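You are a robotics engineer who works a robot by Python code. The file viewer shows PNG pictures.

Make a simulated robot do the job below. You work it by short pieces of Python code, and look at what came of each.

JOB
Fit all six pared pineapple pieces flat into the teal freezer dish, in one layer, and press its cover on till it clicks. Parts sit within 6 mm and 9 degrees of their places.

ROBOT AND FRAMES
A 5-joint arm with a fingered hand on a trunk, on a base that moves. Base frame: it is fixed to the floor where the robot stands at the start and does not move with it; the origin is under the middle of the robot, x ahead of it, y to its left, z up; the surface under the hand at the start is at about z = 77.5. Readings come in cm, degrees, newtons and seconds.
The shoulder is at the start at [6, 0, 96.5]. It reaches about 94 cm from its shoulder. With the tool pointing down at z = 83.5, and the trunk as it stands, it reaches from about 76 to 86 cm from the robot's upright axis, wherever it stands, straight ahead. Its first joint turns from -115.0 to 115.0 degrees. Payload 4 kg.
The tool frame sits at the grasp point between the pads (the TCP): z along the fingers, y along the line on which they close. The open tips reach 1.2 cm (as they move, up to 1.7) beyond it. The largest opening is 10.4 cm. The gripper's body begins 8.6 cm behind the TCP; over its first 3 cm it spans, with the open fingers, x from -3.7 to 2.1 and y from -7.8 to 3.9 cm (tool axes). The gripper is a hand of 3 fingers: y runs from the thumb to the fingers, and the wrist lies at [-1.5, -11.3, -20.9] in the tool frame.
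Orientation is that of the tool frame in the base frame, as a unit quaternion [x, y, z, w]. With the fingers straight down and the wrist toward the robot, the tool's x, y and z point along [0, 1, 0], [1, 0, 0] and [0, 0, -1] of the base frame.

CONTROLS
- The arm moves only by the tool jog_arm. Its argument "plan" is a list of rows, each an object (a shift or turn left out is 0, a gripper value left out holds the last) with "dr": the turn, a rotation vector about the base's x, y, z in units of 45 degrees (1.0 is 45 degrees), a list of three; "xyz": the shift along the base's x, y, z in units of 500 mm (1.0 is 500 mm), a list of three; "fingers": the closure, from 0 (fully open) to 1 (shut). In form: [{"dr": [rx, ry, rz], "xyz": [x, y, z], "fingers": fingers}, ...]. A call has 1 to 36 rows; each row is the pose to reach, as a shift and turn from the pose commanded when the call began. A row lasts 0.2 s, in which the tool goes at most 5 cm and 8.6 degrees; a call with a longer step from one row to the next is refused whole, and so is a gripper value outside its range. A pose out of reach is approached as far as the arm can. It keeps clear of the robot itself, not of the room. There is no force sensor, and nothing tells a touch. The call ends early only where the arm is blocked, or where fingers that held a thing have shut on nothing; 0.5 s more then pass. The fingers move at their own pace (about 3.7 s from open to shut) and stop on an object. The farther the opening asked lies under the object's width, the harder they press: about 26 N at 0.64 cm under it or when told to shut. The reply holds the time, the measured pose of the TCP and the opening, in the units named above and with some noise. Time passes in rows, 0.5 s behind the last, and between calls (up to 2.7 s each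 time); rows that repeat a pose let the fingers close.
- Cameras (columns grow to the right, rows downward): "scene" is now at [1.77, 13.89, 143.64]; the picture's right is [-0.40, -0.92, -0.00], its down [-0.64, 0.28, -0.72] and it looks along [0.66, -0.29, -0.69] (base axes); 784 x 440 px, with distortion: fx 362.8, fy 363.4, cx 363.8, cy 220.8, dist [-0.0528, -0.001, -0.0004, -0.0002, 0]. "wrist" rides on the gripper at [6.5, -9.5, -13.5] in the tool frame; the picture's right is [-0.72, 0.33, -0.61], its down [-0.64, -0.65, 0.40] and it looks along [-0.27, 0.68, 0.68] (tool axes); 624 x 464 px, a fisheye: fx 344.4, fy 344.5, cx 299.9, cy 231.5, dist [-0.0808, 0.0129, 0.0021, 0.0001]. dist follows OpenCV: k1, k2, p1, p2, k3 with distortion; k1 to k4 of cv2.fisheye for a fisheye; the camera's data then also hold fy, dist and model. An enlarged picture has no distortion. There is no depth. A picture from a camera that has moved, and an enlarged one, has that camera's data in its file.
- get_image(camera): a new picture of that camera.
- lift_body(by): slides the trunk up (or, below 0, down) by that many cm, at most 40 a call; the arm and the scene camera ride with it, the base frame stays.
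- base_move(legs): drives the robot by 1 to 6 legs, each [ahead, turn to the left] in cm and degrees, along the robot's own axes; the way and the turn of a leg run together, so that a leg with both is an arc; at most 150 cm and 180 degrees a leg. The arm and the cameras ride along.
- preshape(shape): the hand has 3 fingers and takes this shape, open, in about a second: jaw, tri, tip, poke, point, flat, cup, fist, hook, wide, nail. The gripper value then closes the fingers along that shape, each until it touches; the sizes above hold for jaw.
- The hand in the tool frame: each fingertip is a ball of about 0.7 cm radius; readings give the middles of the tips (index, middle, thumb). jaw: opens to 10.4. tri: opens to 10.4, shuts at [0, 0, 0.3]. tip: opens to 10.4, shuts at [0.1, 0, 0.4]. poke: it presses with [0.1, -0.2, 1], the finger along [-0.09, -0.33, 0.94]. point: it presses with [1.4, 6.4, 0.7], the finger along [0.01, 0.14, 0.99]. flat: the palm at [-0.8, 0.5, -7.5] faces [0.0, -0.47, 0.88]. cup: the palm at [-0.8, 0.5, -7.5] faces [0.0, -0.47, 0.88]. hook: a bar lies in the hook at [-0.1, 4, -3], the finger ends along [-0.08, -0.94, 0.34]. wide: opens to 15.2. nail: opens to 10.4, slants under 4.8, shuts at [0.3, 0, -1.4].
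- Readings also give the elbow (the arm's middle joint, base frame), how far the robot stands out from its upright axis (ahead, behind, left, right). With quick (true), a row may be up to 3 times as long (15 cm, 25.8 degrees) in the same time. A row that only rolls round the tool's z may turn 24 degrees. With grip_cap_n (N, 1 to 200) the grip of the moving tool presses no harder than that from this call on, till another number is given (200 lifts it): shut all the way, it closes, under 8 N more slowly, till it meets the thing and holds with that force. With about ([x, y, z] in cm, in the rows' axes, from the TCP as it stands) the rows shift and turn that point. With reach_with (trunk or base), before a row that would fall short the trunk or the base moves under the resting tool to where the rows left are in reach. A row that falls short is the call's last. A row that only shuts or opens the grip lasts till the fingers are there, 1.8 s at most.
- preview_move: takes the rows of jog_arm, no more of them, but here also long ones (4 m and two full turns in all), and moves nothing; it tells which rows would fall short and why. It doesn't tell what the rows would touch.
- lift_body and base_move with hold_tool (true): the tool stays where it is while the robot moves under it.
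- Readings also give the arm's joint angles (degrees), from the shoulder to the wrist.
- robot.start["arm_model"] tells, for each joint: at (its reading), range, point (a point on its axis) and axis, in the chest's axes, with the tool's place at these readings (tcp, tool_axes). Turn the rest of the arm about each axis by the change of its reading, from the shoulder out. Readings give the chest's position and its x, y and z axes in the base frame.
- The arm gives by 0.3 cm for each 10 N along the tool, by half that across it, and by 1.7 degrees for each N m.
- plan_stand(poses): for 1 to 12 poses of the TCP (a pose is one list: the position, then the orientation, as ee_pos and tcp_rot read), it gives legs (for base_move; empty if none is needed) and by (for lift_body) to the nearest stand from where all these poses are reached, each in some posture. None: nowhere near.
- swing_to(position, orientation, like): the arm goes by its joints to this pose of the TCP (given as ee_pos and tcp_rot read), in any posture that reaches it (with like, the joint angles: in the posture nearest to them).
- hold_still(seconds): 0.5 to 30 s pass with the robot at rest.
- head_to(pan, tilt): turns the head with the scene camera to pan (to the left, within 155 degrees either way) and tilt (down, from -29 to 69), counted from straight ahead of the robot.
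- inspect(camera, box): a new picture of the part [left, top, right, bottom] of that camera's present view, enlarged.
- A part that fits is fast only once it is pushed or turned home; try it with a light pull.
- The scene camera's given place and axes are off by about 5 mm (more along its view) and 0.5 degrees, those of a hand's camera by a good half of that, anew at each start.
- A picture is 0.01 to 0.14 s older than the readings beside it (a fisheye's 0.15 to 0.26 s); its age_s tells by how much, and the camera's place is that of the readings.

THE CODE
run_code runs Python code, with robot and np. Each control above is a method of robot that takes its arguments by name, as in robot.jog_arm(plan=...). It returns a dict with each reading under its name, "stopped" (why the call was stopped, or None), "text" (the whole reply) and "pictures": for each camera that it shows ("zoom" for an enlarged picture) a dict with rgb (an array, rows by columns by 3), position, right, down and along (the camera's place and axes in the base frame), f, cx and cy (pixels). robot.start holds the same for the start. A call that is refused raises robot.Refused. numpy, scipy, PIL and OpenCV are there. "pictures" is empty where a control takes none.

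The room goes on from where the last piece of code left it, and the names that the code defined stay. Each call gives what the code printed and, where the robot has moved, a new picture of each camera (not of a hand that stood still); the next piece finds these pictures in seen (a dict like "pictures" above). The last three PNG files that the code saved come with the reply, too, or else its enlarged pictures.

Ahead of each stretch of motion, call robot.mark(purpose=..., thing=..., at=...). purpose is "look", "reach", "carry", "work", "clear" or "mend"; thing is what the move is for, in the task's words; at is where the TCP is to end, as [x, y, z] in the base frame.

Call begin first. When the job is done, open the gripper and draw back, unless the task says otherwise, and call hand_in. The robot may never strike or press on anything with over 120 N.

Request:
begin()

```text
The code runs in /workdir/runs/start0.
clock: 0.0
ee_pos: [30.08, -57.46, 101.96]
tcp_rot: [0.983, 0.185, 0.001, 0.0]
width: 10.39
shape: jaw
fingertips: [[0.65, 5.79, 0.39], [-1.09, 5.84, 0.46], [-0.05, -5.89, 0.13]]
joint angles: [68.6, 20.8, 0.0, 81.6, 0.0, 40.5, 0.1]
elbow: [11.73, -14.56, 127.03]
trunk travel left (down, up): [-47.8, 51.2]
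robot x, y, heading: [0.21, 0.23, 0.1]
stands out: [33.9, 28.6, 32.6, 65.3]
chest position: [0.05, 0.06, 96.45]
chest axes: [[1.0, 0.0, 0.0], [0.0, 1.0, 0.0001], [0.0, -0.0001, 1.0]]
head pan, tilt: [-23.6, 43.9]
at 0 s; pictures: scene, wrist
```

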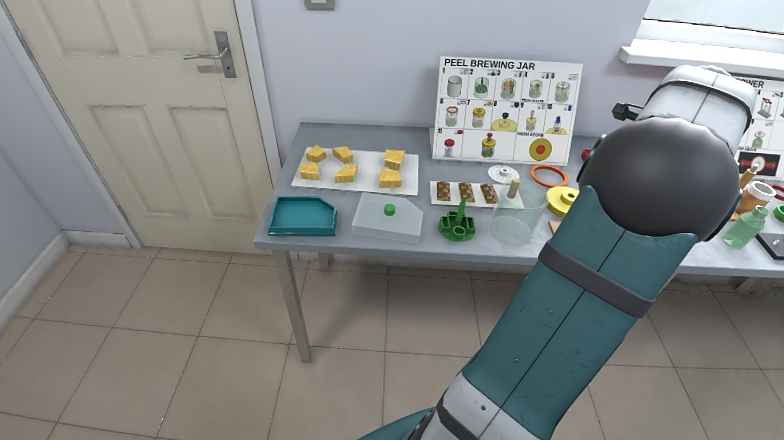

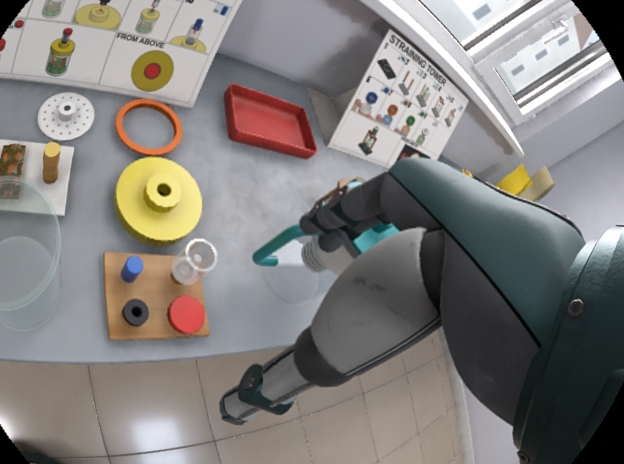

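```python
print({k:v for k,v in robot.start.items() if k not in('pictures','text')})
from PIL import Image
for k,p in robot.start['pictures'].items(): print(k,{a:b for a,b in p.items() if a!='rgb'})
r=robot.inspect(camera='scene',box=[255,130,435,255])
print(r['text'])
z=r['pictures']['zoom'];print({a:b for a,b in z.items() if a!='rgb'},z['rgb'].shape)
r2=robot.inspect(camera='scene',box=[260,185,350,245])
r3=robot.inspect(camera='scene',box=[288,135,420,200])
```

```text
{'stopped': None, 'clock': 0.0, 'ee_pos': [30.08, -57.46, 101.96], 'tcp_rot': [0.983, 0.185, 0.001, 0.0], 'width': 10.39, 'shape': 'jaw', 'fingertips': [[0.65, 5.79, 0.39], [-1.09, 5.84, 0.46], [-0.05, -5.89, 0.13]], 'joint angles': [68.6, 20.8, 0.0, 81.6, 0.0, 40.5, 0.1], 'elbow': [11.73, -14.56, 127.03], 'trunk travel left (down, up)': [-47.8, 51.2], 'robot x, y, heading': [0.21, 0.23, 0.1], 'stands out': [33.9, 28.6, 32.6, 65.3], 'chest position': [0.05, 0.06, 96.45], 'chest axes': [[1.0, 0.0, 0.0], [0.0, 1.0, 0.0001], [0.0, -0.0001, 1.0]], 'head pan, tilt': [-23.6, 43.9], 'arm_model': {'at': [68.65, 20.82, 0.0, 81.65, 0.0, 40.53, 0.09], 'range': [[-112.0, 112.0], [-18.0, 155.0], [0.0, 0.0], [2.0, 147.0], [0.0, 0.0], [-115.0, 115.0], [-172.0, 172.0]], 'point': [[6.0, 0.01, -9.99], [6.0, 0.01, 0.01], [7.32, -3.36, 9.52], [11.66, -14.48, 30.4], [15.99, -25.55, 31.6], [24.57, -47.48, 26.4], [26.1, -51.4, 20.81]], 'axis': [[0.0, -0.0001, -1.0], [0.9313, 0.3641, 0.0], [0.0, 0.0, 0.0], [0.9313, 0.3641, 0.0], [0.0, 0.0, 0.0], [0.9313, 0.3641, 0.0], [0.2191, -0.5606, -0.7986]], 'slides': [False, False, False, False, False, False, False], 'tcp': [30.11, -57.5, 5.48], 'tool_axes': [[0.9318, 0.3629, 0.001], [0.3629, -0.9318, 0.0001], [0.0009, 0.0003, -1.0]]}}
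scene {'position': array([  1.77,  13.89, 143.64]), 'right': array([-4.002e-01, -9.164e-01, -1.000e-04]), 'down': array([-0.635 ,  0.2773, -0.7211]), 'along': array([ 0.6608, -0.2885, -0.6929]), 'f': 362.8, 'cx': 363.8, 'cy': 220.8, 'fy': 363.4, 'dist': array([-0.0528, -0.001 , -0.0004, -0.0002,  0.    ]), 'model': 'radial', 'age_s': 0.067}
wrist {'position': array([ 32.53, -46.32, 115.2 ]), 'right': array([-0.5524, -0.5645,  0.6133]), 'down': array([-0.8336,  0.3762, -0.4045]), 'along': array([-0.0024, -0.7347, -0.6784]), 'f': 344.4, 'cx': 299.9, 'cy': 231.5, 'fy': 344.5, 'dist': array([-0.0808,  0.0129,  0.0021,  0.0001]), 'model': 'fisheye', 'age_s': 0.213}
3.53 times; it has an f, cx and cy of its own
{'position': array([  1.77,  13.89, 143.64]), 'right': array([-4.002e-01, -9.164e-01, -1.000e-04]), 'down': array([-0.635 ,  0.2773, -0.7211]), 'along': array([ 0.6608, -0.2885, -0.6929]), 'f': 1280.7, 'cx': 459.1, 'cy': 322.3, 'age_s': 0.067} (443, 784, 3)
at 0 s; pictures: 002_zoom.png, 003_zoom.png, 004_zoom.png
```

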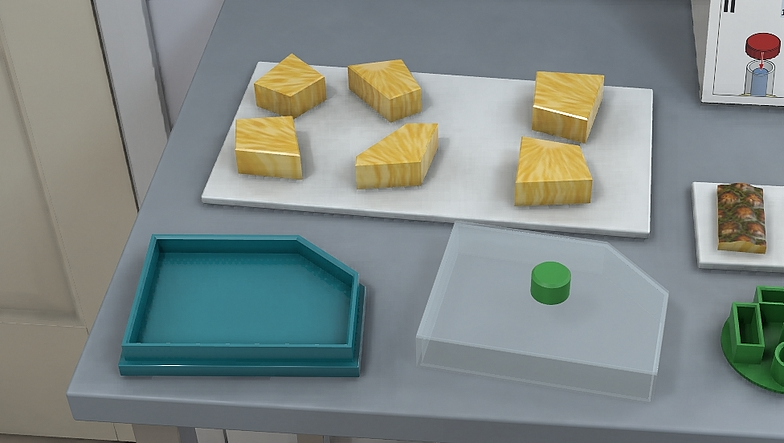

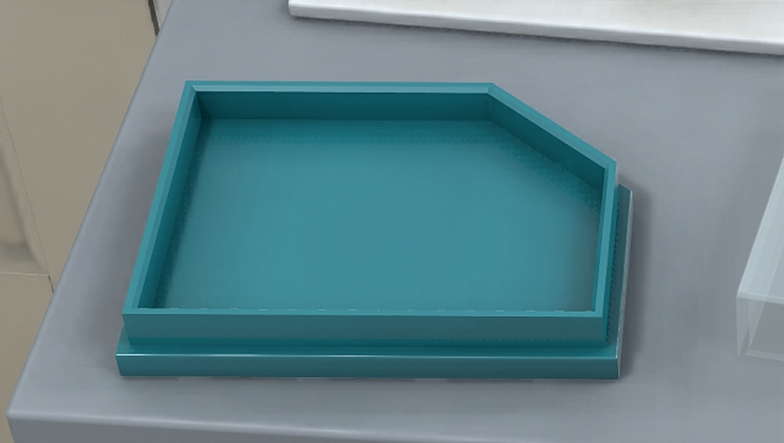

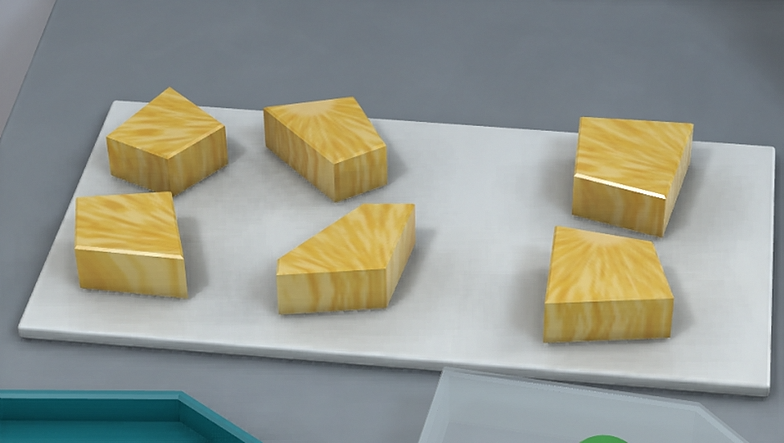

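```python
import cv2, pickle
def ray(p,u,v):
    if p.get('model')=='fisheye':
        K=np.array([[p['f'],0,p['cx']],[0,p['fy'],p['cy']],[0,0,1]])
        x,y=cv2.fisheye.undistortPoints(np.array([[[u,v]]],float),K,np.array(p['dist']))[0,0]
    elif p.get('model')=='radial':
        K=np.array([[p['f'],0,p['cx']],[0,p['fy'],p['cy']],[0,0,1]])
        x,y=cv2.undistortPoints(np.array([[[u,v]]],float),K,np.array(p['dist']))[0,0]
    else:
        x=(u-p['cx'])/p['f'];y=(v-p['cy'])/p['f']
    return np.array(p['right'])*x+np.array(p['down'])*y+np.array(p['along'])
def hit(p,u,v,z):
    d=ray(p,u,v);o=np.array(p['position']);return o+d*(z-o[2])/d[2]
def proj(p,X):
    X=np.atleast_2d(np.array(X,float))-np.array(p['position'])
    c=np.stack([X@p['right'],X@p['down'],X@p['along']],1)
    if p.get('model')=='fisheye':
        K=np.array([[p['f'],0,p['cx']],[0,p['fy'],p['cy']],[0,0,1]])
        return cv2.fisheye.projectPoints(c[:,None],np.zeros(3),np.zeros(3),K,np.array(p['dist']))[0][:,0]
    if p.get('model')=='radial':
        K=np.array([[p['f'],0,p['cx']],[0,p['fy'],p['cy']],[0,0,1]])
        return cv2.projectPoints(c[:,None],np.zeros(3),np.zeros(3),K,np.array(p['dist']))[0][:,0]
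    return np.stack([c[:,0]/c[:,2]*p['f']+p['cx'],c[:,1]/c[:,2]*p['f']+p['cy']],1)
S0=robot.start['pictures']['scene']
Z0=z;Z1=r2['pictures']['zoom'];Z2=r3['pictures']['zoom']
for n,uv in dict(tFL=(254,241),tBL=(301,123),tFR=(540,261),tFR2=(780,270),dish=(303,220),cover=(389,225),leg=(306,361)).items():
    print(n,hit(S0,*uv,77.5 if n!='leg' else 0).round(1))
print(r2['text'],r3['text'])
print(robot.start['text'])
A=[robot.inspect(camera='scene',box=b)['pictures']['zoom'] for b in ([292,140,362,190],[360,140,425,195],[345,190,430,248])]
for a in A: print(a['f'])
```

```text
tFL [69.2 14.4 77.5]
tBL [121.6 -13.2  77.5]
tFR [ 35.3 -46.7  77.5]
tFR2 [   6.9 -101.8   77.5]
dish [71.6  0.9 77.5]
cover [ 60.8 -19.   77.5]
leg [72.2  9.   0. ]
7.37 times; it has an f, cx and cy of its own 5.91 times; it has an f, cx and cy of its own
clock: 0.0
ee_pos: [30.08, -57.46, 101.96]
tcp_rot: [0.983, 0.185, 0.001, 0.0]
width: 10.39
shape: jaw
fingertips: [[0.65, 5.79, 0.39], [-1.09, 5.84, 0.46], [-0.05, -5.89, 0.13]]
joint angles: [68.6, 20.8, 0.0, 81.6, 0.0, 40.5, 0.1]
elbow: [11.73, -14.56, 127.03]
trunk travel left (down, up): [-47.8, 51.2]
robot x, y, heading: [0.21, 0.23, 0.1]
stands out: [33.9, 28.6, 32.6, 65.3]
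chest position: [0.05, 0.06, 96.45]
chest axes: [[1.0, 0.0, 0.0], [0.0, 1.0, 0.0001], [0.0, -0.0001, 1.0]]
head pan, tilt: [-23.6, 43.9]
3200.4
2913.2
2769.0
at 0 s; pictures: 005_zoom.png, 006_zoom.png, 007_zoom.png
```

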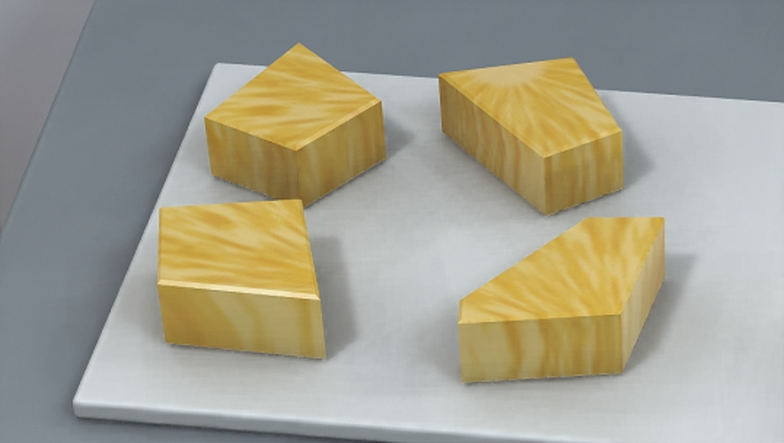

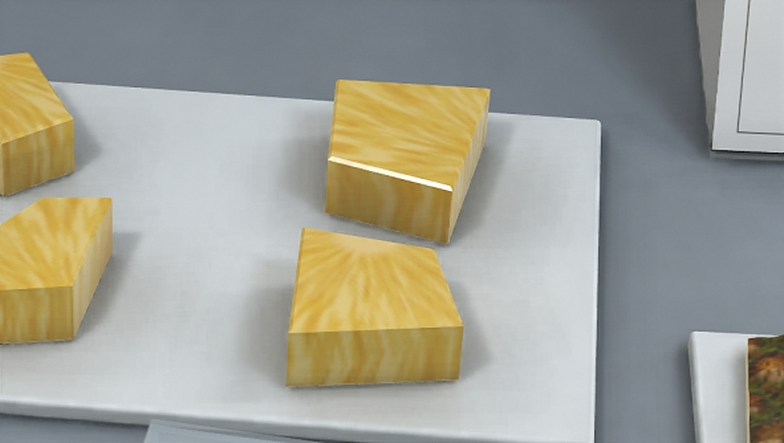

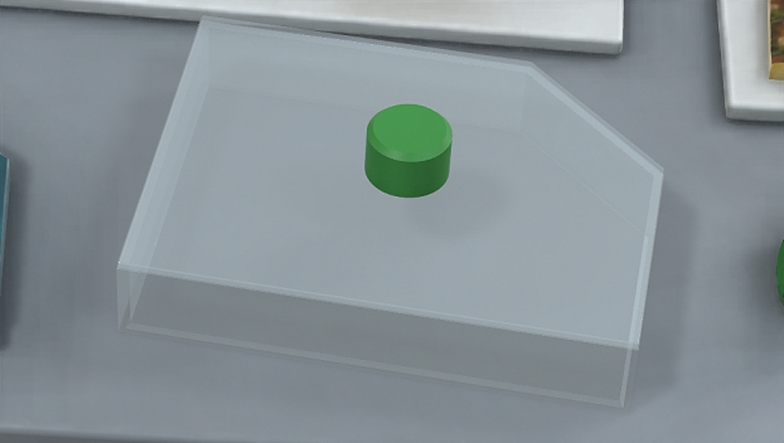

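```python
np.set_printoptions(precision=2,suppress=True,linewidth=150)
def height(p,top,bot,zb):
    B=hit(p,*bot,zb)
    zs=np.arange(0,8,0.01)
    e=[np.linalg.norm(proj(p,B+[0,0,h])[0]-top) for h in zs]
    return round(zs[np.argmin(e)],2),round(min(e),1)
print('board',height(Z2,(19,327),(20,337),77.5),height(Z2,(770,385),(769,396),77.5))
for p,t,b in [(A[0],(205,118),(213,177)),(A[0],(545,157),(547,215)),(A[0],(319,298),(326,359)),(A[0],(459,323),(462,383)),(A[1],(288,333),(286,387)),(A[1],(463,325),(460,379))]: print(height(p,t,b,78.1))
print('dish',height(Z1,(117,354),(119,375),77.5),height(Z1,(619,358),(618,379),77.5),height(Z1,(605,317),(604,347),78.5), height(Z1,(197,91),(202,119),78.5))
print('cover',height(A[2],(638,347),(624,406),77.5),height(A[2],(118,264),(119,332),77.5))
px=dict(A=(A[0],[(298,42),(382,100),(299,150),(205,118)]),B=(A[0],[(439,73),(574,57),(621,129),(545,157)]),C=(A[0],[(160,208),(302,199),(319,298),(158,283)]),D=(A[0],[(459,323),(461,298),(590,217),(664,217),(622,314)]),E=(A[1],[(337,79),(490,88),(451,190),(328,161)]),F=(A[1],[(303,228),(434,249),(463,325),(288,333)]))
def desc(P):
    P=np.array(P)[:,:2];e=np.roll(P,-1,0)-P;L=np.linalg.norm(e,axis=1);a=np.degrees(np.arctan2(e[:,1],e[:,0]))
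    ang=180-((a-np.roll(a,1))%360)
    ar=0.5*np.sum(P[:,0]*np.roll(P[:,1],-1)-P[:,1]*np.roll(P[:,0],-1))
    return f'L {L} ang {ang.round(0)} dirs {a.round(1)} area {ar:.1f} c {P.mean(0)}'
P0={}
for k,(p,c) in px.items():
    P0[k]=np.array([hit(p,*uv,80.6) for uv in c[::-1]]);print(k,desc(P0[k]))
Do=np.array([hit(Z1,*uv,80.0) for uv in [(186,81),(492,83),(617,161),(605,317),(123,315)][::-1]]);print('dish out',desc(Do));print(Do)
Di=np.array([hit(Z1,*uv,79.85) for uv in [(197,91),(487,92),(604,167),(593,313),(139,311)][::-1]]);print('dish in',desc(Di))
Co=np.array([hit(A[2],*uv,80.5) for uv in [(202,16),(532,62),(664,171),(638,347),(118,264)][::-1]]);print('cover',desc(Co))
```

```text
board (np.float64(0.62), np.float64(0.8)) (np.float64(0.68), np.float64(0.5))
(np.float64(2.49), np.float64(0.3))
(np.float64(2.43), np.float64(0.6))
(np.float64(2.52), np.float64(0.5))
(np.float64(2.47), np.float64(1.2))
(np.float64(2.43), np.float64(0.1))
(np.float64(2.43), np.float64(1.9))
dish (np.float64(0.99), np.float64(3.4)) (np.float64(1.03), np.float64(2.6)) (np.float64(1.44), np.float64(3.5)) (np.float64(1.36), np.float64(1.0))
cover (np.float64(2.8), np.float64(4.9)) (np.float64(3.17), np.float64(1.2))
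A L [4.03 4.11 5.07 5.69] ang [ 90. 101.  99.  71.] dirs [-143.3  -63.8   17.7  126.8] area 21.8 c [ 96.64 -11.2 ]
B L [3.13 4.98 4.93 6.66] ang [ 93. 102.  99.  65.] dirs [ -79.9   -2.4   78.8 -166.5] area 22.5 c [ 93.03 -19.24]
C L [5.46 5.75 4.81 4.31] ang [105.  70.  95.  90.] dirs [-122.3  -12.7   72.7  162.7] area 25.2 c [89.14 -6.58]
D L [5.61 2.51 6.16 1.36 5.32] ang [109.  77. 132. 138.  85.] dirs [ -37.1   66.4  114.5  157.  -108.4] area 24.4 c [ 83.36 -16.03]
E L [4.9  7.18 5.99 5.66] ang [107.  84.  80.  90.] dirs [-136.4  -39.9   60.3  150.5] area 34.4 c [ 84.67 -32.41]
F L [6.22 4.58 4.91 6.33] ang [ 79.  85. 114.  81.] dirs [-109.4  -14.6   51.   149.6] area 29.5 c [ 76.31 -26.96]
dish out L [16.25  7.9   6.52 11.33 12.25] ang [ 90.  89. 132. 139.  89.] dirs [-113.9  -23.3   24.7   65.8  156.4] area 187.7 c [72.07 -0.48]
[[69.7  10.11 80.  ]
 [63.11 -4.74 80.  ]
 [70.36 -7.86 80.  ]
 [76.28 -5.13 80.  ]
 [80.92  5.21 80.  ]]
dish in L [15.36  7.4   6.18 10.72 11.52] ang [ 90.  89. 133. 138.  90.] dirs [-114.   -23.    24.1   66.1  156.4] area 167.0 c [72.05 -0.43]
cover L [16.93  8.41  6.93 11.9  12.98] ang [ 91.  90. 133. 137.  90.] dirs [-126.4  -35.9   11.4   54.   144.4] area 209.3 c [ 62.13 -20.48]
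at 0 s; pictures: none, as the robot has not moved
```

```python
from scipy.spatial.transform import Rotation as R
from scipy.optimize import least_squares
a=hit(Z0,67,392,77.5);b=hit(Z0,784,432,77.5);c=hit(Z0,224,0,77.5)
print(a,b,c,np.degrees(np.arctan2(*(b-a)[1::-1])),np.degrees(np.arctan2(*(c-a)[1::-1])))
TH=np.radians(-28.3);T0=a[:2].copy();Vd=np.array([np.cos(TH),np.sin(TH)]);Ud=np.array([Vd[1],-Vd[0]])
def tuv(X): X=np.array(X)[...,:2]-T0;return np.stack([X@Ud,X@Vd],-1)
def txy(u,v): return T0+u*Ud+v*Vd
for n,uv in dict(corner=(68,244),lw=(0,327),door=(140,248),door2=(255,253),leg=(306,361),leg2=(325,270)).items(): print(n,tuv(hit(S0,*uv,0)))
print('robot',tuv([0,0]))
for k in P0: print(k,tuv(P0[k].mean(0)))
print(tuv(Do))
r=robot.inspect(camera='scene',box=[0,130,450,440])
print([m for m in dir(robot) if not m.startswith('_')])
```

```text
[69.41 14.54 77.5 ] [ 46.02 -29.69  77.5 ] [117.4  -10.69  77.5 ] -117.8823618594308 -27.73227303816684
corner [-141.91   57.64]
lw [-141.28    5.36]
door [-98.49  58.63]
door2 [-34.63  60.71]
leg [3.53 5.1 ]
leg2 [ 3.88 52.68]
robot [ 45.71 -54.23]
A [ 9.76 36.18]
B [18.55 36.8 ]
C [ 9.24 27.38]
D [20.3  26.77]
E [34.1  35.69]
F [33.26 25.75]
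[[ 3.76  2.35]
 [19.96  3.58]
 [19.27 11.45]
 [14.06 15.37]
 [ 2.76 14.56]]
['Refused', 'start']
at 0 s; pictures: 008_zoom.png
```

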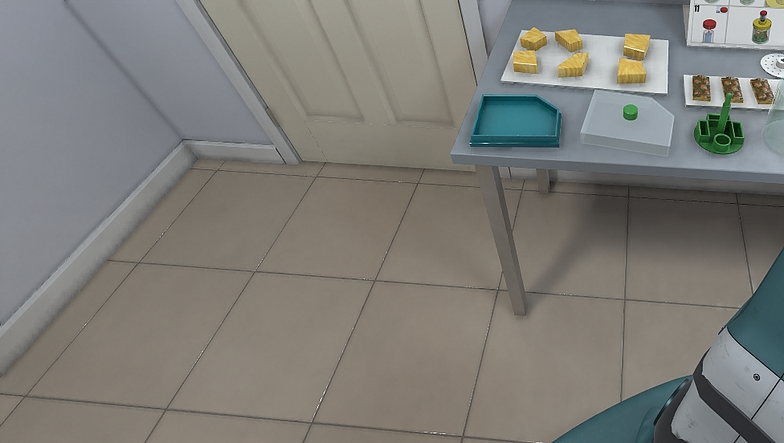

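```python
TH=np.radians(-27.85);Vd=np.array([np.cos(TH),np.sin(TH)]);Ud=np.array([Vd[1],-Vd[0]])
AM=robot.start['arm_model'];AT=np.array(AM['at']);PT=np.array(AM['point']);AX=np.array(AM['axis']);RG=np.array(AM['range']);JI=[0,1,3,5,6]
def fk(q,pts=False):
    Rm=np.eye(3);t=np.zeros(3);out=[]
    for i in JI:
        out.append(Rm@PT[i]+t)
        Ri=R.from_rotvec(AX[i]/np.linalg.norm(AX[i])*np.radians(q[i]-AT[i])).as_matrix()
        t=t+Rm@(PT[i]-Ri@PT[i]);Rm=Rm@Ri
    p=Rm@np.array(AM['tcp'])+t;Rt=R.from_matrix(Rm@np.array(AM['tool_axes']).T).as_matrix()
    return (p,Rt,np.array(out)) if pts else (p,Rt)
print(fk(np.zeros(7),True))
print(fk(AT,True))
robot.mark(purpose='look',thing='floor beside the table',at=robot.start['ee_pos'])
r=robot.head_to(pan=55,tilt=55);print(r['text'])
for k,p in r['pictures'].items(): print(k,{a:b for a,b in p.items() if a!='rgb'})
```

```text
(array([ 9.53,  1.53, 92.95]), array([[-0. , -0.8,  0.6],
       [ 1. , -0. ,  0. ],
       [-0. ,  0.6,  0.8]]), array([[ 6.  ,  0.01, -9.99],
       [ 6.  ,  0.01,  0.01],
       [ 9.74,  0.01, 33.94],
       [ 6.  ,  0.02, 69.41],
       [ 6.  ,  0.02, 76.4 ]]))
(array([ 30.11, -57.5 ,   5.48]), array([[ 0.93,  0.36,  0.  ],
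       [ 0.36, -0.93,  0.  ],
       [ 0.  ,  0.  , -1.  ]]), array([[  6.  ,   0.01,  -9.99],
       [  6.  ,   0.01,   0.01],
       [ 11.66, -14.48,  30.4 ],
       [ 24.57, -47.48,  26.4 ],
       [ 26.1 , -51.4 ,  20.81]]))
clock: 1.9
ee_pos: [30.08, -57.46, 101.97]
tcp_rot: [0.983, 0.185, 0.001, 0.0]
width: 10.39
shape: jaw
fingertips: [[0.65, 5.79, 0.39], [-1.09, 5.84, 0.46], [-0.05, -5.89, 0.13]]
joint angles: [68.6, 20.8, 0.0, 81.6, 0.0, 40.5, 0.1]
elbow: [11.73, -14.56, 127.03]
trunk travel left (down, up): [-47.8, 51.2]
robot x, y, heading: [0.21, 0.23, 0.1]
stands out: [33.9, 28.6, 32.6, 65.3]
chest position: [0.05, 0.06, 96.45]
chest axes: [[1.0, 0.0, 0.0], [0.0, 1.0, 0.0001], [0.0, -0.0001, 1.0]]
head pan, tilt: [55.0, 55.0]
at 2 s; pictures: scene, wrist
```

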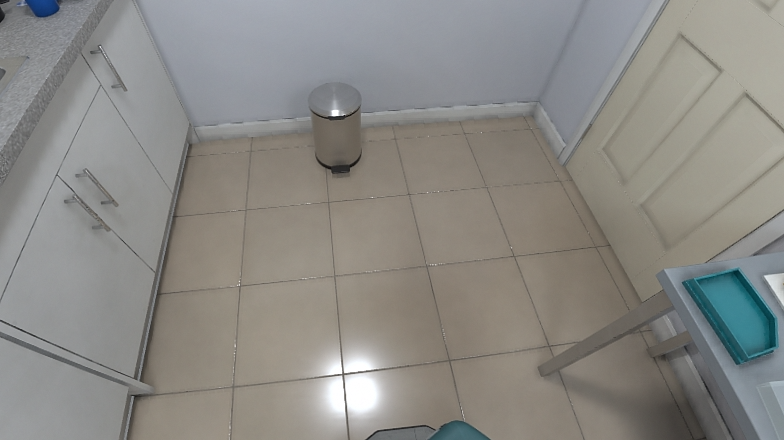

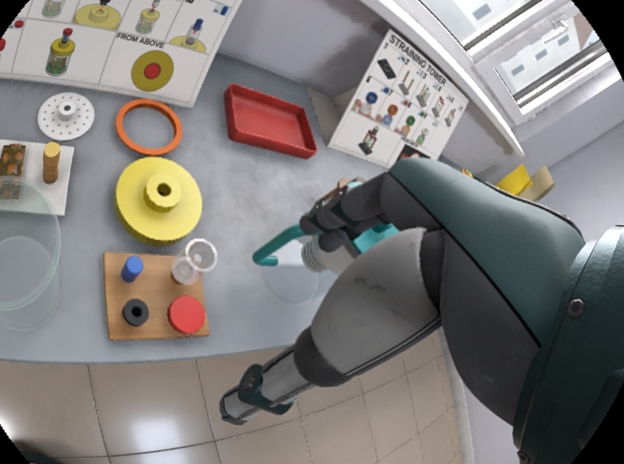

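```python
S1=seen['scene'];print({a:b for a,b in S1.items() if a!='rgb'})
for n,uv in dict(cab1=(128,400),cab2=(190,142),bin=(340,175),leg=(543,372),corner=(537,115),cabx=(153,392)).items(): print(n,tuv(hit(S1,*uv,0)))
print('counter',tuv(hit(S1,0,160,90)),tuv(hit(S1,105,0,90)),'handle',tuv(hit(S1,75,195,65)), 'cab bottom',tuv(hit(S1,135,378,10)),tuv(hit(S1,153,392,10)))
print('table corner',tuv(hit(S1,662,269,77.5)))
for zz in (15,25,35): print('base',hit(S1,378,429,zz),hit(S1,425,425,zz))
print(robot.plan_stand(poses=[[76,-27,82,0.866,0.5,0,0]]))
```

```text
{'position': array([ -1.74,  23.36, 142.09]), 'right': array([ 0.82, -0.57,  0.  ]), 'down': array([-0.47, -0.67, -0.57]), 'along': array([ 0.33,  0.47, -0.82]), 'f': 362.8, 'cx': 363.8, 'cy': 220.8, 'fy': 363.4, 'dist': array([-0.05, -0.  , -0.  , -0.  ,  0.  ]), 'model': 'radial', 'age_s': 0.075}
cab1 [  -4.75 -150.18]
cab2 [-140.5  -146.78]
bin [-104.06  -63.41]
leg [4.02 3.79]
corner [-138.77   60.76]
cabx [  -6.72 -141.25]
counter [ -36.14 -137.7 ] [-111.15 -137.41] handle [ -47.2  -140.56] cab bottom [  -9.77 -143.35] [  -4.45 -136.03]
table corner [ 0.24 -1.77]
base [ 7.92 29.49 15.  ] [20.52 21.93 15.  ]
base [ 7.16 29.01 25.  ] [18.77 22.04 25.  ]
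base [ 6.4  28.52 35.  ] [17.02 22.15 35.  ]
{'stopped': None, 'text': 'legs: [[22.5, 0.0]]\nby: 0.0', 'legs': [[22.5, 0.0]], 'by': 0.0, 'pictures': {}}
at 2 s; pictures: scene, wrist
```

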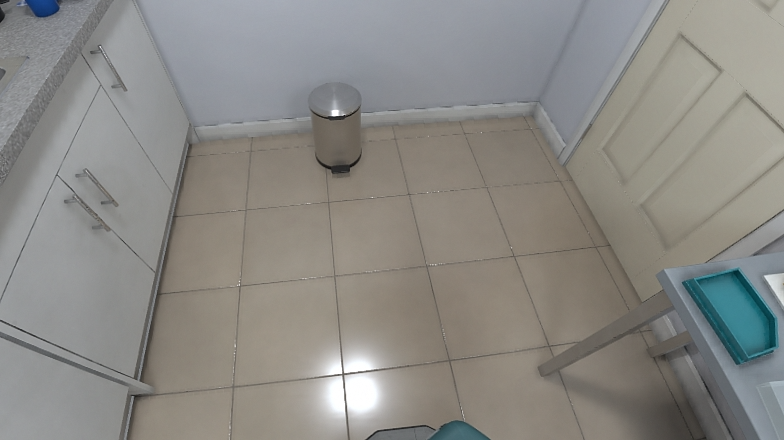

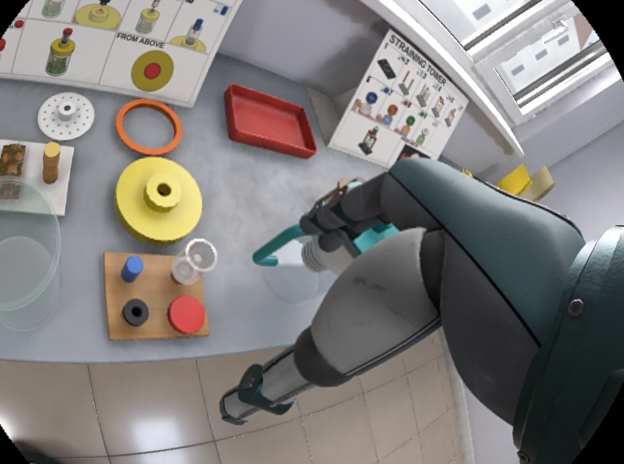

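```python
S1z=robot.inspect(camera='scene',box=[655,258,784,370])['pictures']['zoom']
def crop(p,box,s=4,name=None,lines=None,pts=None,grid=20):
    l,t,r_,b=box;im=cv2.resize(np.ascontiguousarray(p['rgb'][t:b,l:r_]),None,fx=s,fy=s,interpolation=cv2.INTER_CUBIC)
    f=lambda q:(int(round(((q[0]-l+0.5)*s-0.5)*16)),int(round(((q[1]-t+0.5)*s-0.5)*16)))
    if grid:
        for x in range((l//grid+1)*grid,r_,grid):
            X=int((x-l+.5)*s);cv2.line(im,(X,0),(X,8),(255,0,0),1);cv2.putText(im,str(x),(X-12,20),0,0.38,(255,0,0),1)
        for y in range((t//grid+1)*grid,b,grid):
            Y=int((y-t+.5)*s);cv2.line(im,(0,Y),(8,Y),(255,0,0),1);cv2.putText(im,str(y),(10,Y+4),0,0.38,(255,0,0),1)
    for L in (lines or []):
        q=proj(p,np.array(L[:2]));cv2.line(im,f(q[0]),f(q[1]),L[2] if len(L)>2 else (255,0,0),1,cv2.LINE_AA,4)
    for q in (pts if pts is not None else []): cv2.circle(im,f(q),24,(0,0,255),-1,cv2.LINE_AA,4)
    if name: Image.fromarray(im).save(name)
    return im
crop(A[0],(140,30,410,370),3,'a.png');crop(A[0],(420,40,690,400),3,'b.png');crop(A[1],(260,60,520,400),3,'c.png')
```

```text
at 2 s; pictures: a.png, b.png, c.png
```

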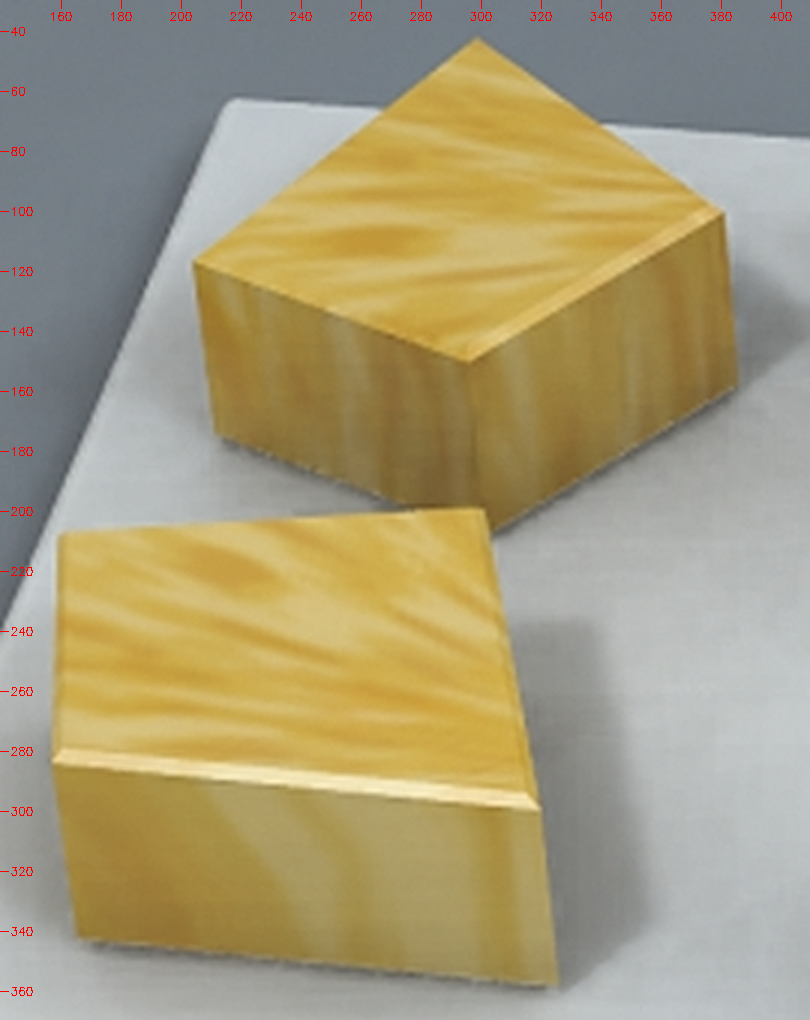

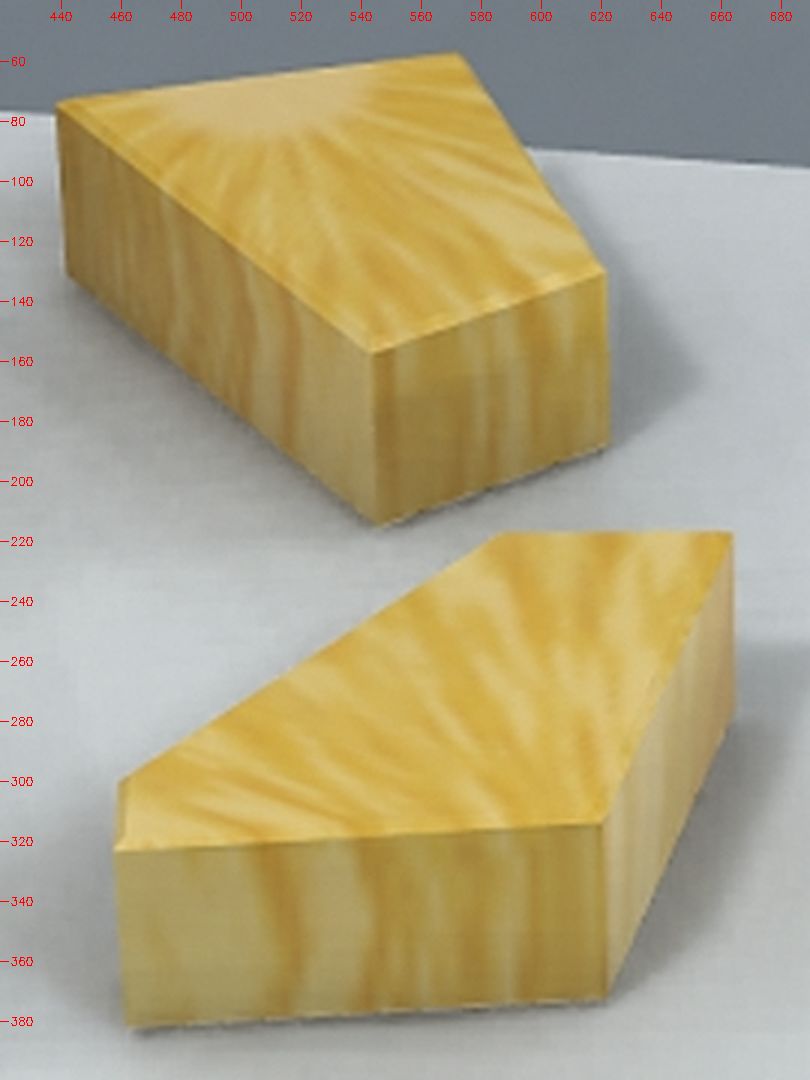

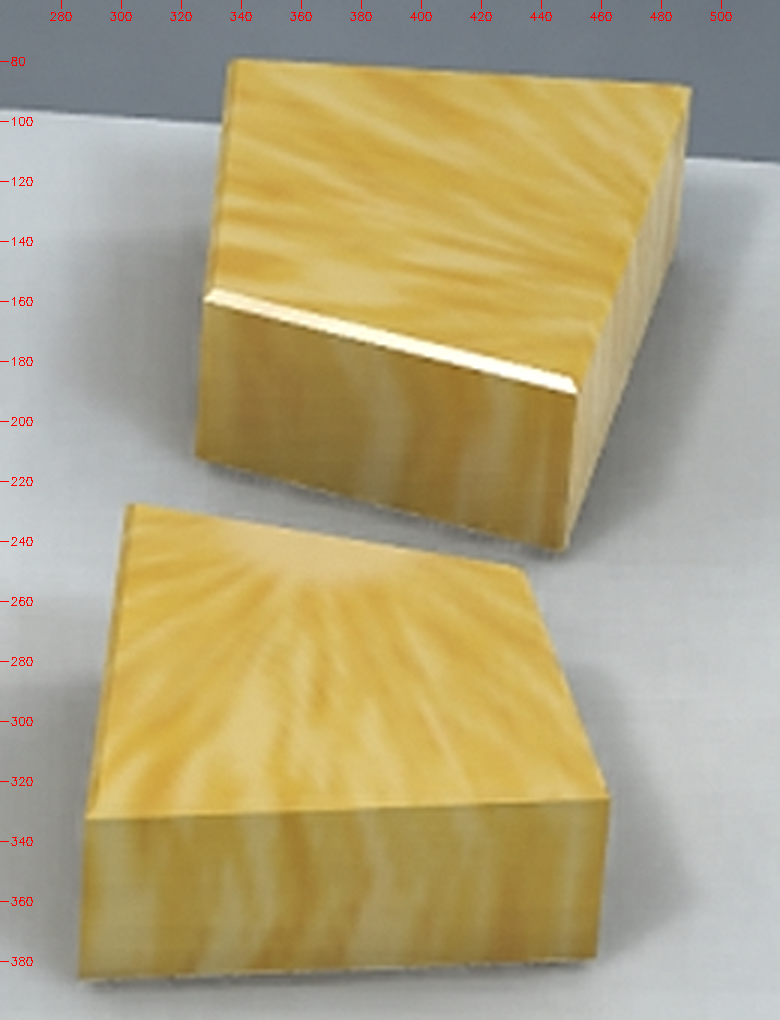

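```python
def rot2(a): a=np.radians(a);return np.array([[np.cos(a),-np.sin(a)],[np.sin(a),np.cos(a)]])
def cen(P):
    P=np.array(P)[:,:2];Q=np.roll(P,-1,0);c=P[:,0]*Q[:,1]-P[:,1]*Q[:,0];return ((P+Q)*c[:,None]).sum(0)/(3*c.sum())
def nrm(P,i):
    e=P[(i+1)%len(P),:2]-P[i,:2];e=e/np.linalg.norm(e);return np.array([e[1],-e[0]])
def sd(P,i,X): return (np.array(X)[...,:2]-P[i,:2])@nrm(P,i)
def ends(P,i): return np.array([P[i,:2],P[(i+1)%len(P),:2]])
def az(v): return np.degrees(np.arctan2(v[1],v[0]))
WALL=[('A',0,0),('A',3,4),('F',0,0),('C',2,0),('C',3,1),('D',1,1),('D',2,2),('D',3,3),('B',0,3),('E',2,3),('E',3,4)]
ADJ=[('A',1,'F',3),('A',2,'E',0),('F',1,'C',1),('F',2,'B',2),('C',0,'D',0),('D',4,'B',3),('B',1,'E',1)]
NM='ABCDEF';DEL0=dict(A=29,B=146,C=173,D=-90,E=6,F=-4.6)
def layout(PP,Di):
    def put(x): return {k:(PP[k][:,:2]-cen(PP[k]))@rot2(x[3*i+2]).T+x[3*i:3*i+2] for i,k in enumerate(NM)}
    def res(x):
        Q=put(x);o=[]
        for k,i,w in WALL:o+=list(-sd(Di,w,ends(Q[k],i))-x[18])
        for k,i,m,j in ADJ:o+=list(sd(Q[m],j,ends(Q[k],i))-x[19])
        return o
    x0=np.r_[np.concatenate([[*cen(Di),DEL0[k]] for k in NM]),.1,.1]
    s=least_squares(res,x0);return put(s.x),s.x,s.fun
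Q0,xl,f=layout(P0,Di);print(xl[:18].reshape(6,3),xl[18:],f)
def draw(polys,name,c,s=30,size=(900,700),pts=()):
    im=np.full((size[1],size[0],3),255,np.uint8)
    g=lambda P:((tuv(P)-tuv(c))*[s,-s]+[size[0]/2,size[1]/2])
    for n,P,col in polys:
        cv2.polylines(im,[(g(P)*16).astype(np.int32)],True,col,1,cv2.LINE_AA,4);cv2.putText(im,n,tuple(int(v) for v in g(cen(P))),0,.6,col,1)
    for q in pts: cv2.circle(im,tuple(int(v) for v in g(q)),int(.7*s),(0,150,0),1,cv2.LINE_AA)
    Image.fromarray(im).save(name)
draw([('',Di,(0,128,128))]+[(k,Q0[k],(200,100,0)) for k in NM]+[(k,P0[k],(0,0,0)) for k in NM],'a.png',txy(20,21),22,(950,950))
def ikg(p,gam,cp,ch,q0,alpha=0):
    Rc=R.from_euler('z',ch,degrees=True).as_matrix();yd=np.array([np.cos(np.radians(gam))*np.cos(np.radians(alpha)),np.sin(np.radians(gam))*np.cos(np.radians(alpha)),np.sin(np.radians(alpha))])
    def full(x): q=np.zeros(7);q[JI]=x;return q
    def res(x):
        a,b=fk(full(x));return np.r_[Rc@a+cp-p,20*((Rc@b)[:,1]-yd)]
    s=least_squares(res,np.array(q0,float)[JI]);q=full(s.x);return q,Rc@fk(q)[1],np.abs(s.fun).max()
for zt in (96.45,106.45):
  for nm,u,v,zz,psi,su,fl in [('E',34,36,81,0,33,0),('E',34,36,90,0,33,0),('Ep',6.5,11.5,81,5,11,0),('Fp',11,5.5,81,-5,7,0),('Cp',16,6,81,185,20,1),('Cp',16,6,92,185,20,1),('Bp',11,12,81,170,-2,1),('Bp',11,12,90,170,-2,1),('B',18.5,36.8,81,18,42,0)]:
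    q,Rt,e=ikg(np.r_[txy(u,v),zz],psi-27.85,np.r_[txy(su+6,-38),zt],90-27.85,[90,30,0,80,0,100 if fl else 30,170 if fl else 0]);print(zt,nm,zz,q[JI],round(e,2),Rt[:,2])
```

```text
[[ 71.38   6.41  29.89]
 [ 74.27  -0.79 147.37]
 [ 67.3   -3.01 173.71]
 [ 72.06  -4.48 -91.19]
 [ 76.21   3.53   5.28]
 [ 69.39   1.77  -4.41]] [ 0.18 -0.02] [-0.04 -0.   -0.03  0.01 -0.02 -0.    0.04  0.07  0.01 -0.03  0.01 -0.06  0.09  0.    0.02  0.02 -0.05  0.02  0.   -0.05  0.03 -0.03 -0.04  0.03
  0.03 -0.08  0.    0.   -0.03  0.01  0.07  0.04  0.01 -0.03  0.01 -0.02]
96.45 E 81 [91.84 52.48 63.58 26.93 -2.3 ] 0.0 [-0.01 -0.02 -1.  ]
96.45 E 90 [91.84 47.37 57.92 37.69 -2.3 ] 0.0 [-0.01 -0.02 -1.  ]
96.45 Ep 81 [ 86.42  17.43 124.88   0.69  -1.78] 0.0 [-0.01 -0.02 -1.  ]
96.45 Fp 81 [ 97.03   9.77 136.25  -3.04  -2.54] 0.0 [-0.01 -0.02 -1.  ]
96.45 Cp 81 [ 82.62  40.37  86.04  90.63 182.99] 0.0 [-0.01 -0.03 -1.  ]
96.45 Cp 92 [ 82.62  32.57  80.06 104.41 182.99] 0.0 [-0.01 -0.03 -1.  ]
96.45 Bp 81 [103.18  53.    62.58 101.49 176.03] 0.0 [ 0.03  0.03 -1.  ]
96.45 Bp 90 [103.18  47.98  56.82 112.27 176.03] 0.0 [ 0.03  0.03 -1.  ]
96.45 B 81 [73.58 63.35 43.   36.64 -1.97] 0.0 [-0.   -0.02 -1.  ]
106.45 E 81 [91.84 61.44 63.87 17.67 -2.3 ] 0.0 [-0.01 -0.02 -1.  ]
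106.45 E 90 [91.84 53.23 63.88 25.87 -2.3 ] 0.0 [-0.01 -0.02 -1.  ]
106.45 Ep 81 [ 86.42  32.14 125.12 -14.27  -1.78] 0.0 [-0.01 -0.02 -1.  ]
106.45 Fp 81 [ 97.03  27.17 136.54 -20.73  -2.54] 0.0 [-0.01 -0.02 -1.  ]
106.45 Cp 81 [ 82.62  50.54  86.24  80.26 182.99] 0.0 [-0.01 -0.03 -1.  ]
106.45 Cp 92 [ 82.62  39.5   85.75  91.79 182.99] 0.0 [-0.01 -0.03 -1.  ]
106.45 Bp 81 [103.18  61.93  62.89  92.26 176.03] 0.0 [ 0.03  0.03 -1.  ]
106.45 Bp 90 [103.18  53.75  62.88 100.44 176.03] 0.0 [ 0.03  0.03 -1.  ]
106.45 B 81 [73.58 71.64 43.45 27.89 -1.97] 0.0 [-0.   -0.02 -1.  ]
at 2 s; pictures: a.png
```

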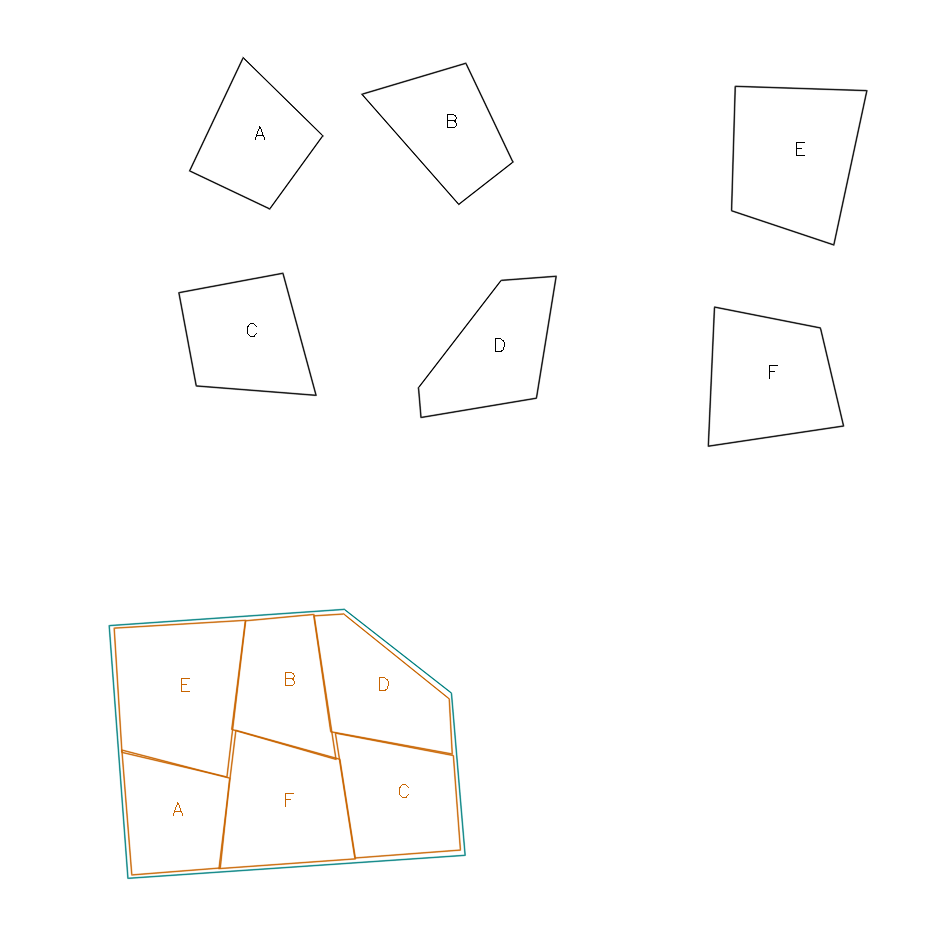

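```python
LOG=[];ST=dict(r)
def upd(r,show=True):
    global ST
    if 'ee_pos' in r: ST={k:v for k,v in r.items() if k!='pictures'};LOG.append(ST)
    if show: print({k:ST[k] for k in ('stopped','clock','ee_pos','tcp_rot','width','fingertips','joint angles','robot x, y, heading','chest position')},'hd',round(hd(),2),'uv',tuv(ST['chest position']))
    return r
def hd(s=None): return az((s or ST)['chest axes'][0])
robot.mark(purpose='reach',thing='pineapple piece',at=[*cen(P0['E']).round(1),81.0])
upd(robot.lift_body(by=10))
r=upd(robot.base_move(legs=[[17.5,0],[0,62.1]]));print(r['text'])
upd(robot.head_to(pan=-75,tilt=44))
```

```text
{'stopped': None, 'clock': 3.7, 'ee_pos': [30.04, -57.61, 111.99], 'tcp_rot': [0.983, 0.185, 0.0, 0.0], 'width': 10.39, 'fingertips': [[0.65, 5.79, 0.39], [-1.09, 5.84, 0.46], [-0.05, -5.89, 0.13]], 'joint angles': [68.7, 20.9, 0.0, 81.5, 0.0, 40.6, 0.1], 'robot x, y, heading': [0.21, 0.23, 0.1], 'chest position': [-0.04, -0.06, 106.37]} hd 0.0 uv [ 45.35 -54.59]
{'stopped': None, 'clock': 7.8, 'ee_pos': [82.33, 0.65, 112.01], 'tcp_rot': [0.741, 0.671, 0.0, -0.001], 'width': 10.37, 'fingertips': [[0.65, 5.79, 0.39], [-1.09, 5.84, 0.46], [-0.05, -5.89, 0.13]], 'joint angles': [68.6, 20.8, 0.0, 81.5, 0.0, 40.6, 0.1], 'robot x, y, heading': [17.41, 0.16, 62.9], 'chest position': [17.49, 0.06, 106.52]} hd 62.96 uv [ 37.06 -39.15]
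clock: 7.8
ee_pos: [82.33, 0.65, 112.01]
tcp_rot: [0.741, 0.671, 0.0, -0.001]
width: 10.37
shape: jaw
fingertips: [[0.65, 5.79, 0.39], [-1.09, 5.84, 0.46], [-0.05, -5.89, 0.13]]
joint angles: [68.6, 20.8, 0.0, 81.5, 0.0, 40.6, 0.1]
elbow: [35.76, 3.67, 136.93]
trunk travel left (down, up): [-57.7, 41.3]
robot x, y, heading: [17.41, 0.16, 62.9]
stands out: [33.9, 28.6, 32.6, 65.3]
chest position: [17.49, 0.06, 106.52]
chest axes: [[0.4546, 0.8907, 0.0], [-0.8907, 0.4546, 0.0], [0.0, 0.0, 1.0]]
head pan, tilt: [55.0, 55.0]
{'stopped': None, 'clock': 10.3, 'ee_pos': [82.35, 0.64, 111.99], 'tcp_rot': [0.742, 0.671, 0.001, -0.001], 'width': 10.37, 'fingertips': [[0.65, 5.79, 0.39], [-1.09, 5.84, 0.46], [-0.05, -5.89, 0.13]], 'joint angles': [68.7, 20.9, 0.0, 81.5, 0.0, 40.6, 0.1], 'robot x, y, heading': [17.41, 0.16, 62.9], 'chest position': [17.49, 0.06, 106.52]} hd 62.96 uv [ 37.06 -39.15]
at 10 s; pictures: scene, wrist
```

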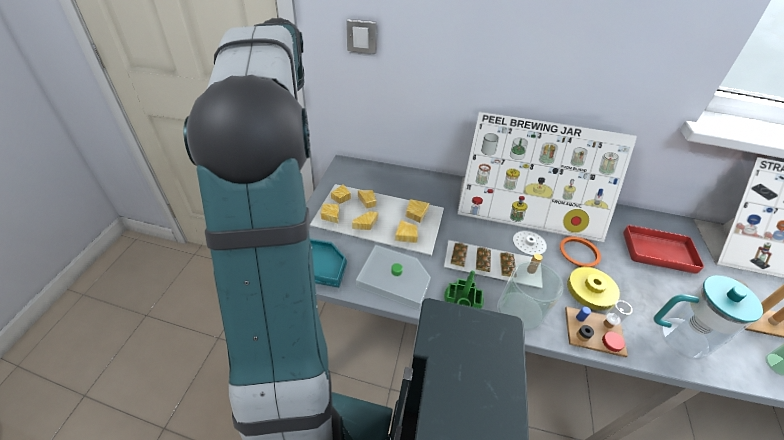

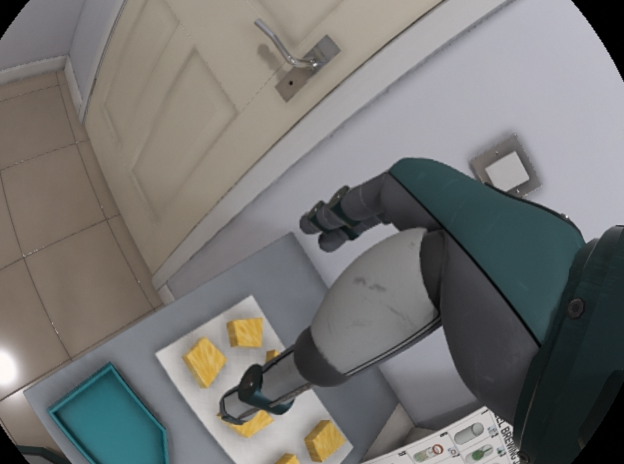

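```python
VIEWS=[]
def addv(p,cam,tag,st=None):
    p=dict(p);p['cam']=cam;p['tag']=tag;p['st']=st or ST;p['id']=len(VIEWS);VIEWS.append(p);return p
st0={k:v for k,v in robot.start.items() if k!='pictures'}
for p in (Z1,A[0],A[1],A[2]): addv(p,'scene','s0',st0)
addv(S1z,'scene','s1',st0)
def zoom(cam,box,tag): 
    p=addv(robot.inspect(camera=cam,box=[int(b) for b in box])['pictures']['zoom'],cam,tag);print(p['id'],cam,p['f'],p['cx'],p['cy'],p['rgb'].shape,p['position'],p['along']);return p
print({a:b for a,b in seen['wrist'].items() if a!='rgb'})
W2=seen['wrist'];S2=seen['scene']
v=[zoom('scene',[312,180,390,235],'s2'),zoom('scene',[385,195,440,248],'s2'),zoom('scene',[305,235,435,305],'s2'),zoom('wrist',[40,355,180,464],'w2'),zoom('wrist',[165,300,295,440],'w2'),zoom('wrist',[260,400,360,464],'w2')]
Image.fromarray(np.vstack([p['rgb'] for p in v[:3]])).save('a.png');Image.fromarray(np.hstack([p['rgb'] for p in v[3:]])).save('b.png')
```

```text
{'position': array([ 73.55,   8.06, 125.39]), 'right': array([ 0.25, -0.75,  0.61]), 'down': array([-0.71, -0.57, -0.4 ]), 'along': array([ 0.65, -0.33, -0.68]), 'f': 344.4, 'cx': 299.9, 'cy': 231.5, 'fy': 344.5, 'dist': array([-0.08,  0.01,  0.  ,  0.  ]), 'model': 'fisheye', 'age_s': 0.225}
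5 scene 2928.9 495.5 328.8 (443, 784, 3) [  7.63   0.74 153.57] [ 0.7  -0.15 -0.69]
6 scene 3032.9 -16.2 215.4 (443, 784, 3) [  7.63   0.74 153.57] [ 0.7  -0.15 -0.69]
7 scene 2176.8 354.4 -74.3 (443, 784, 3) [  7.63   0.74 153.57] [ 0.7  -0.15 -0.69]
8 wrist 592.8 854.8 -189.4 (624, 624, 3) [ 73.55   8.06 125.39] [ 0.65 -0.33 -0.68]
9 wrist 1070.2 591.3 -216.3 (624, 624, 3) [ 73.55   8.06 125.39] [ 0.65 -0.33 -0.68]
10 wrist 1699.1 247.3 -879.6 (624, 624, 3) [ 73.55   8.06 125.39] [ 0.65 -0.33 -0.68]
at 10 s; pictures: a.png, b.png
```

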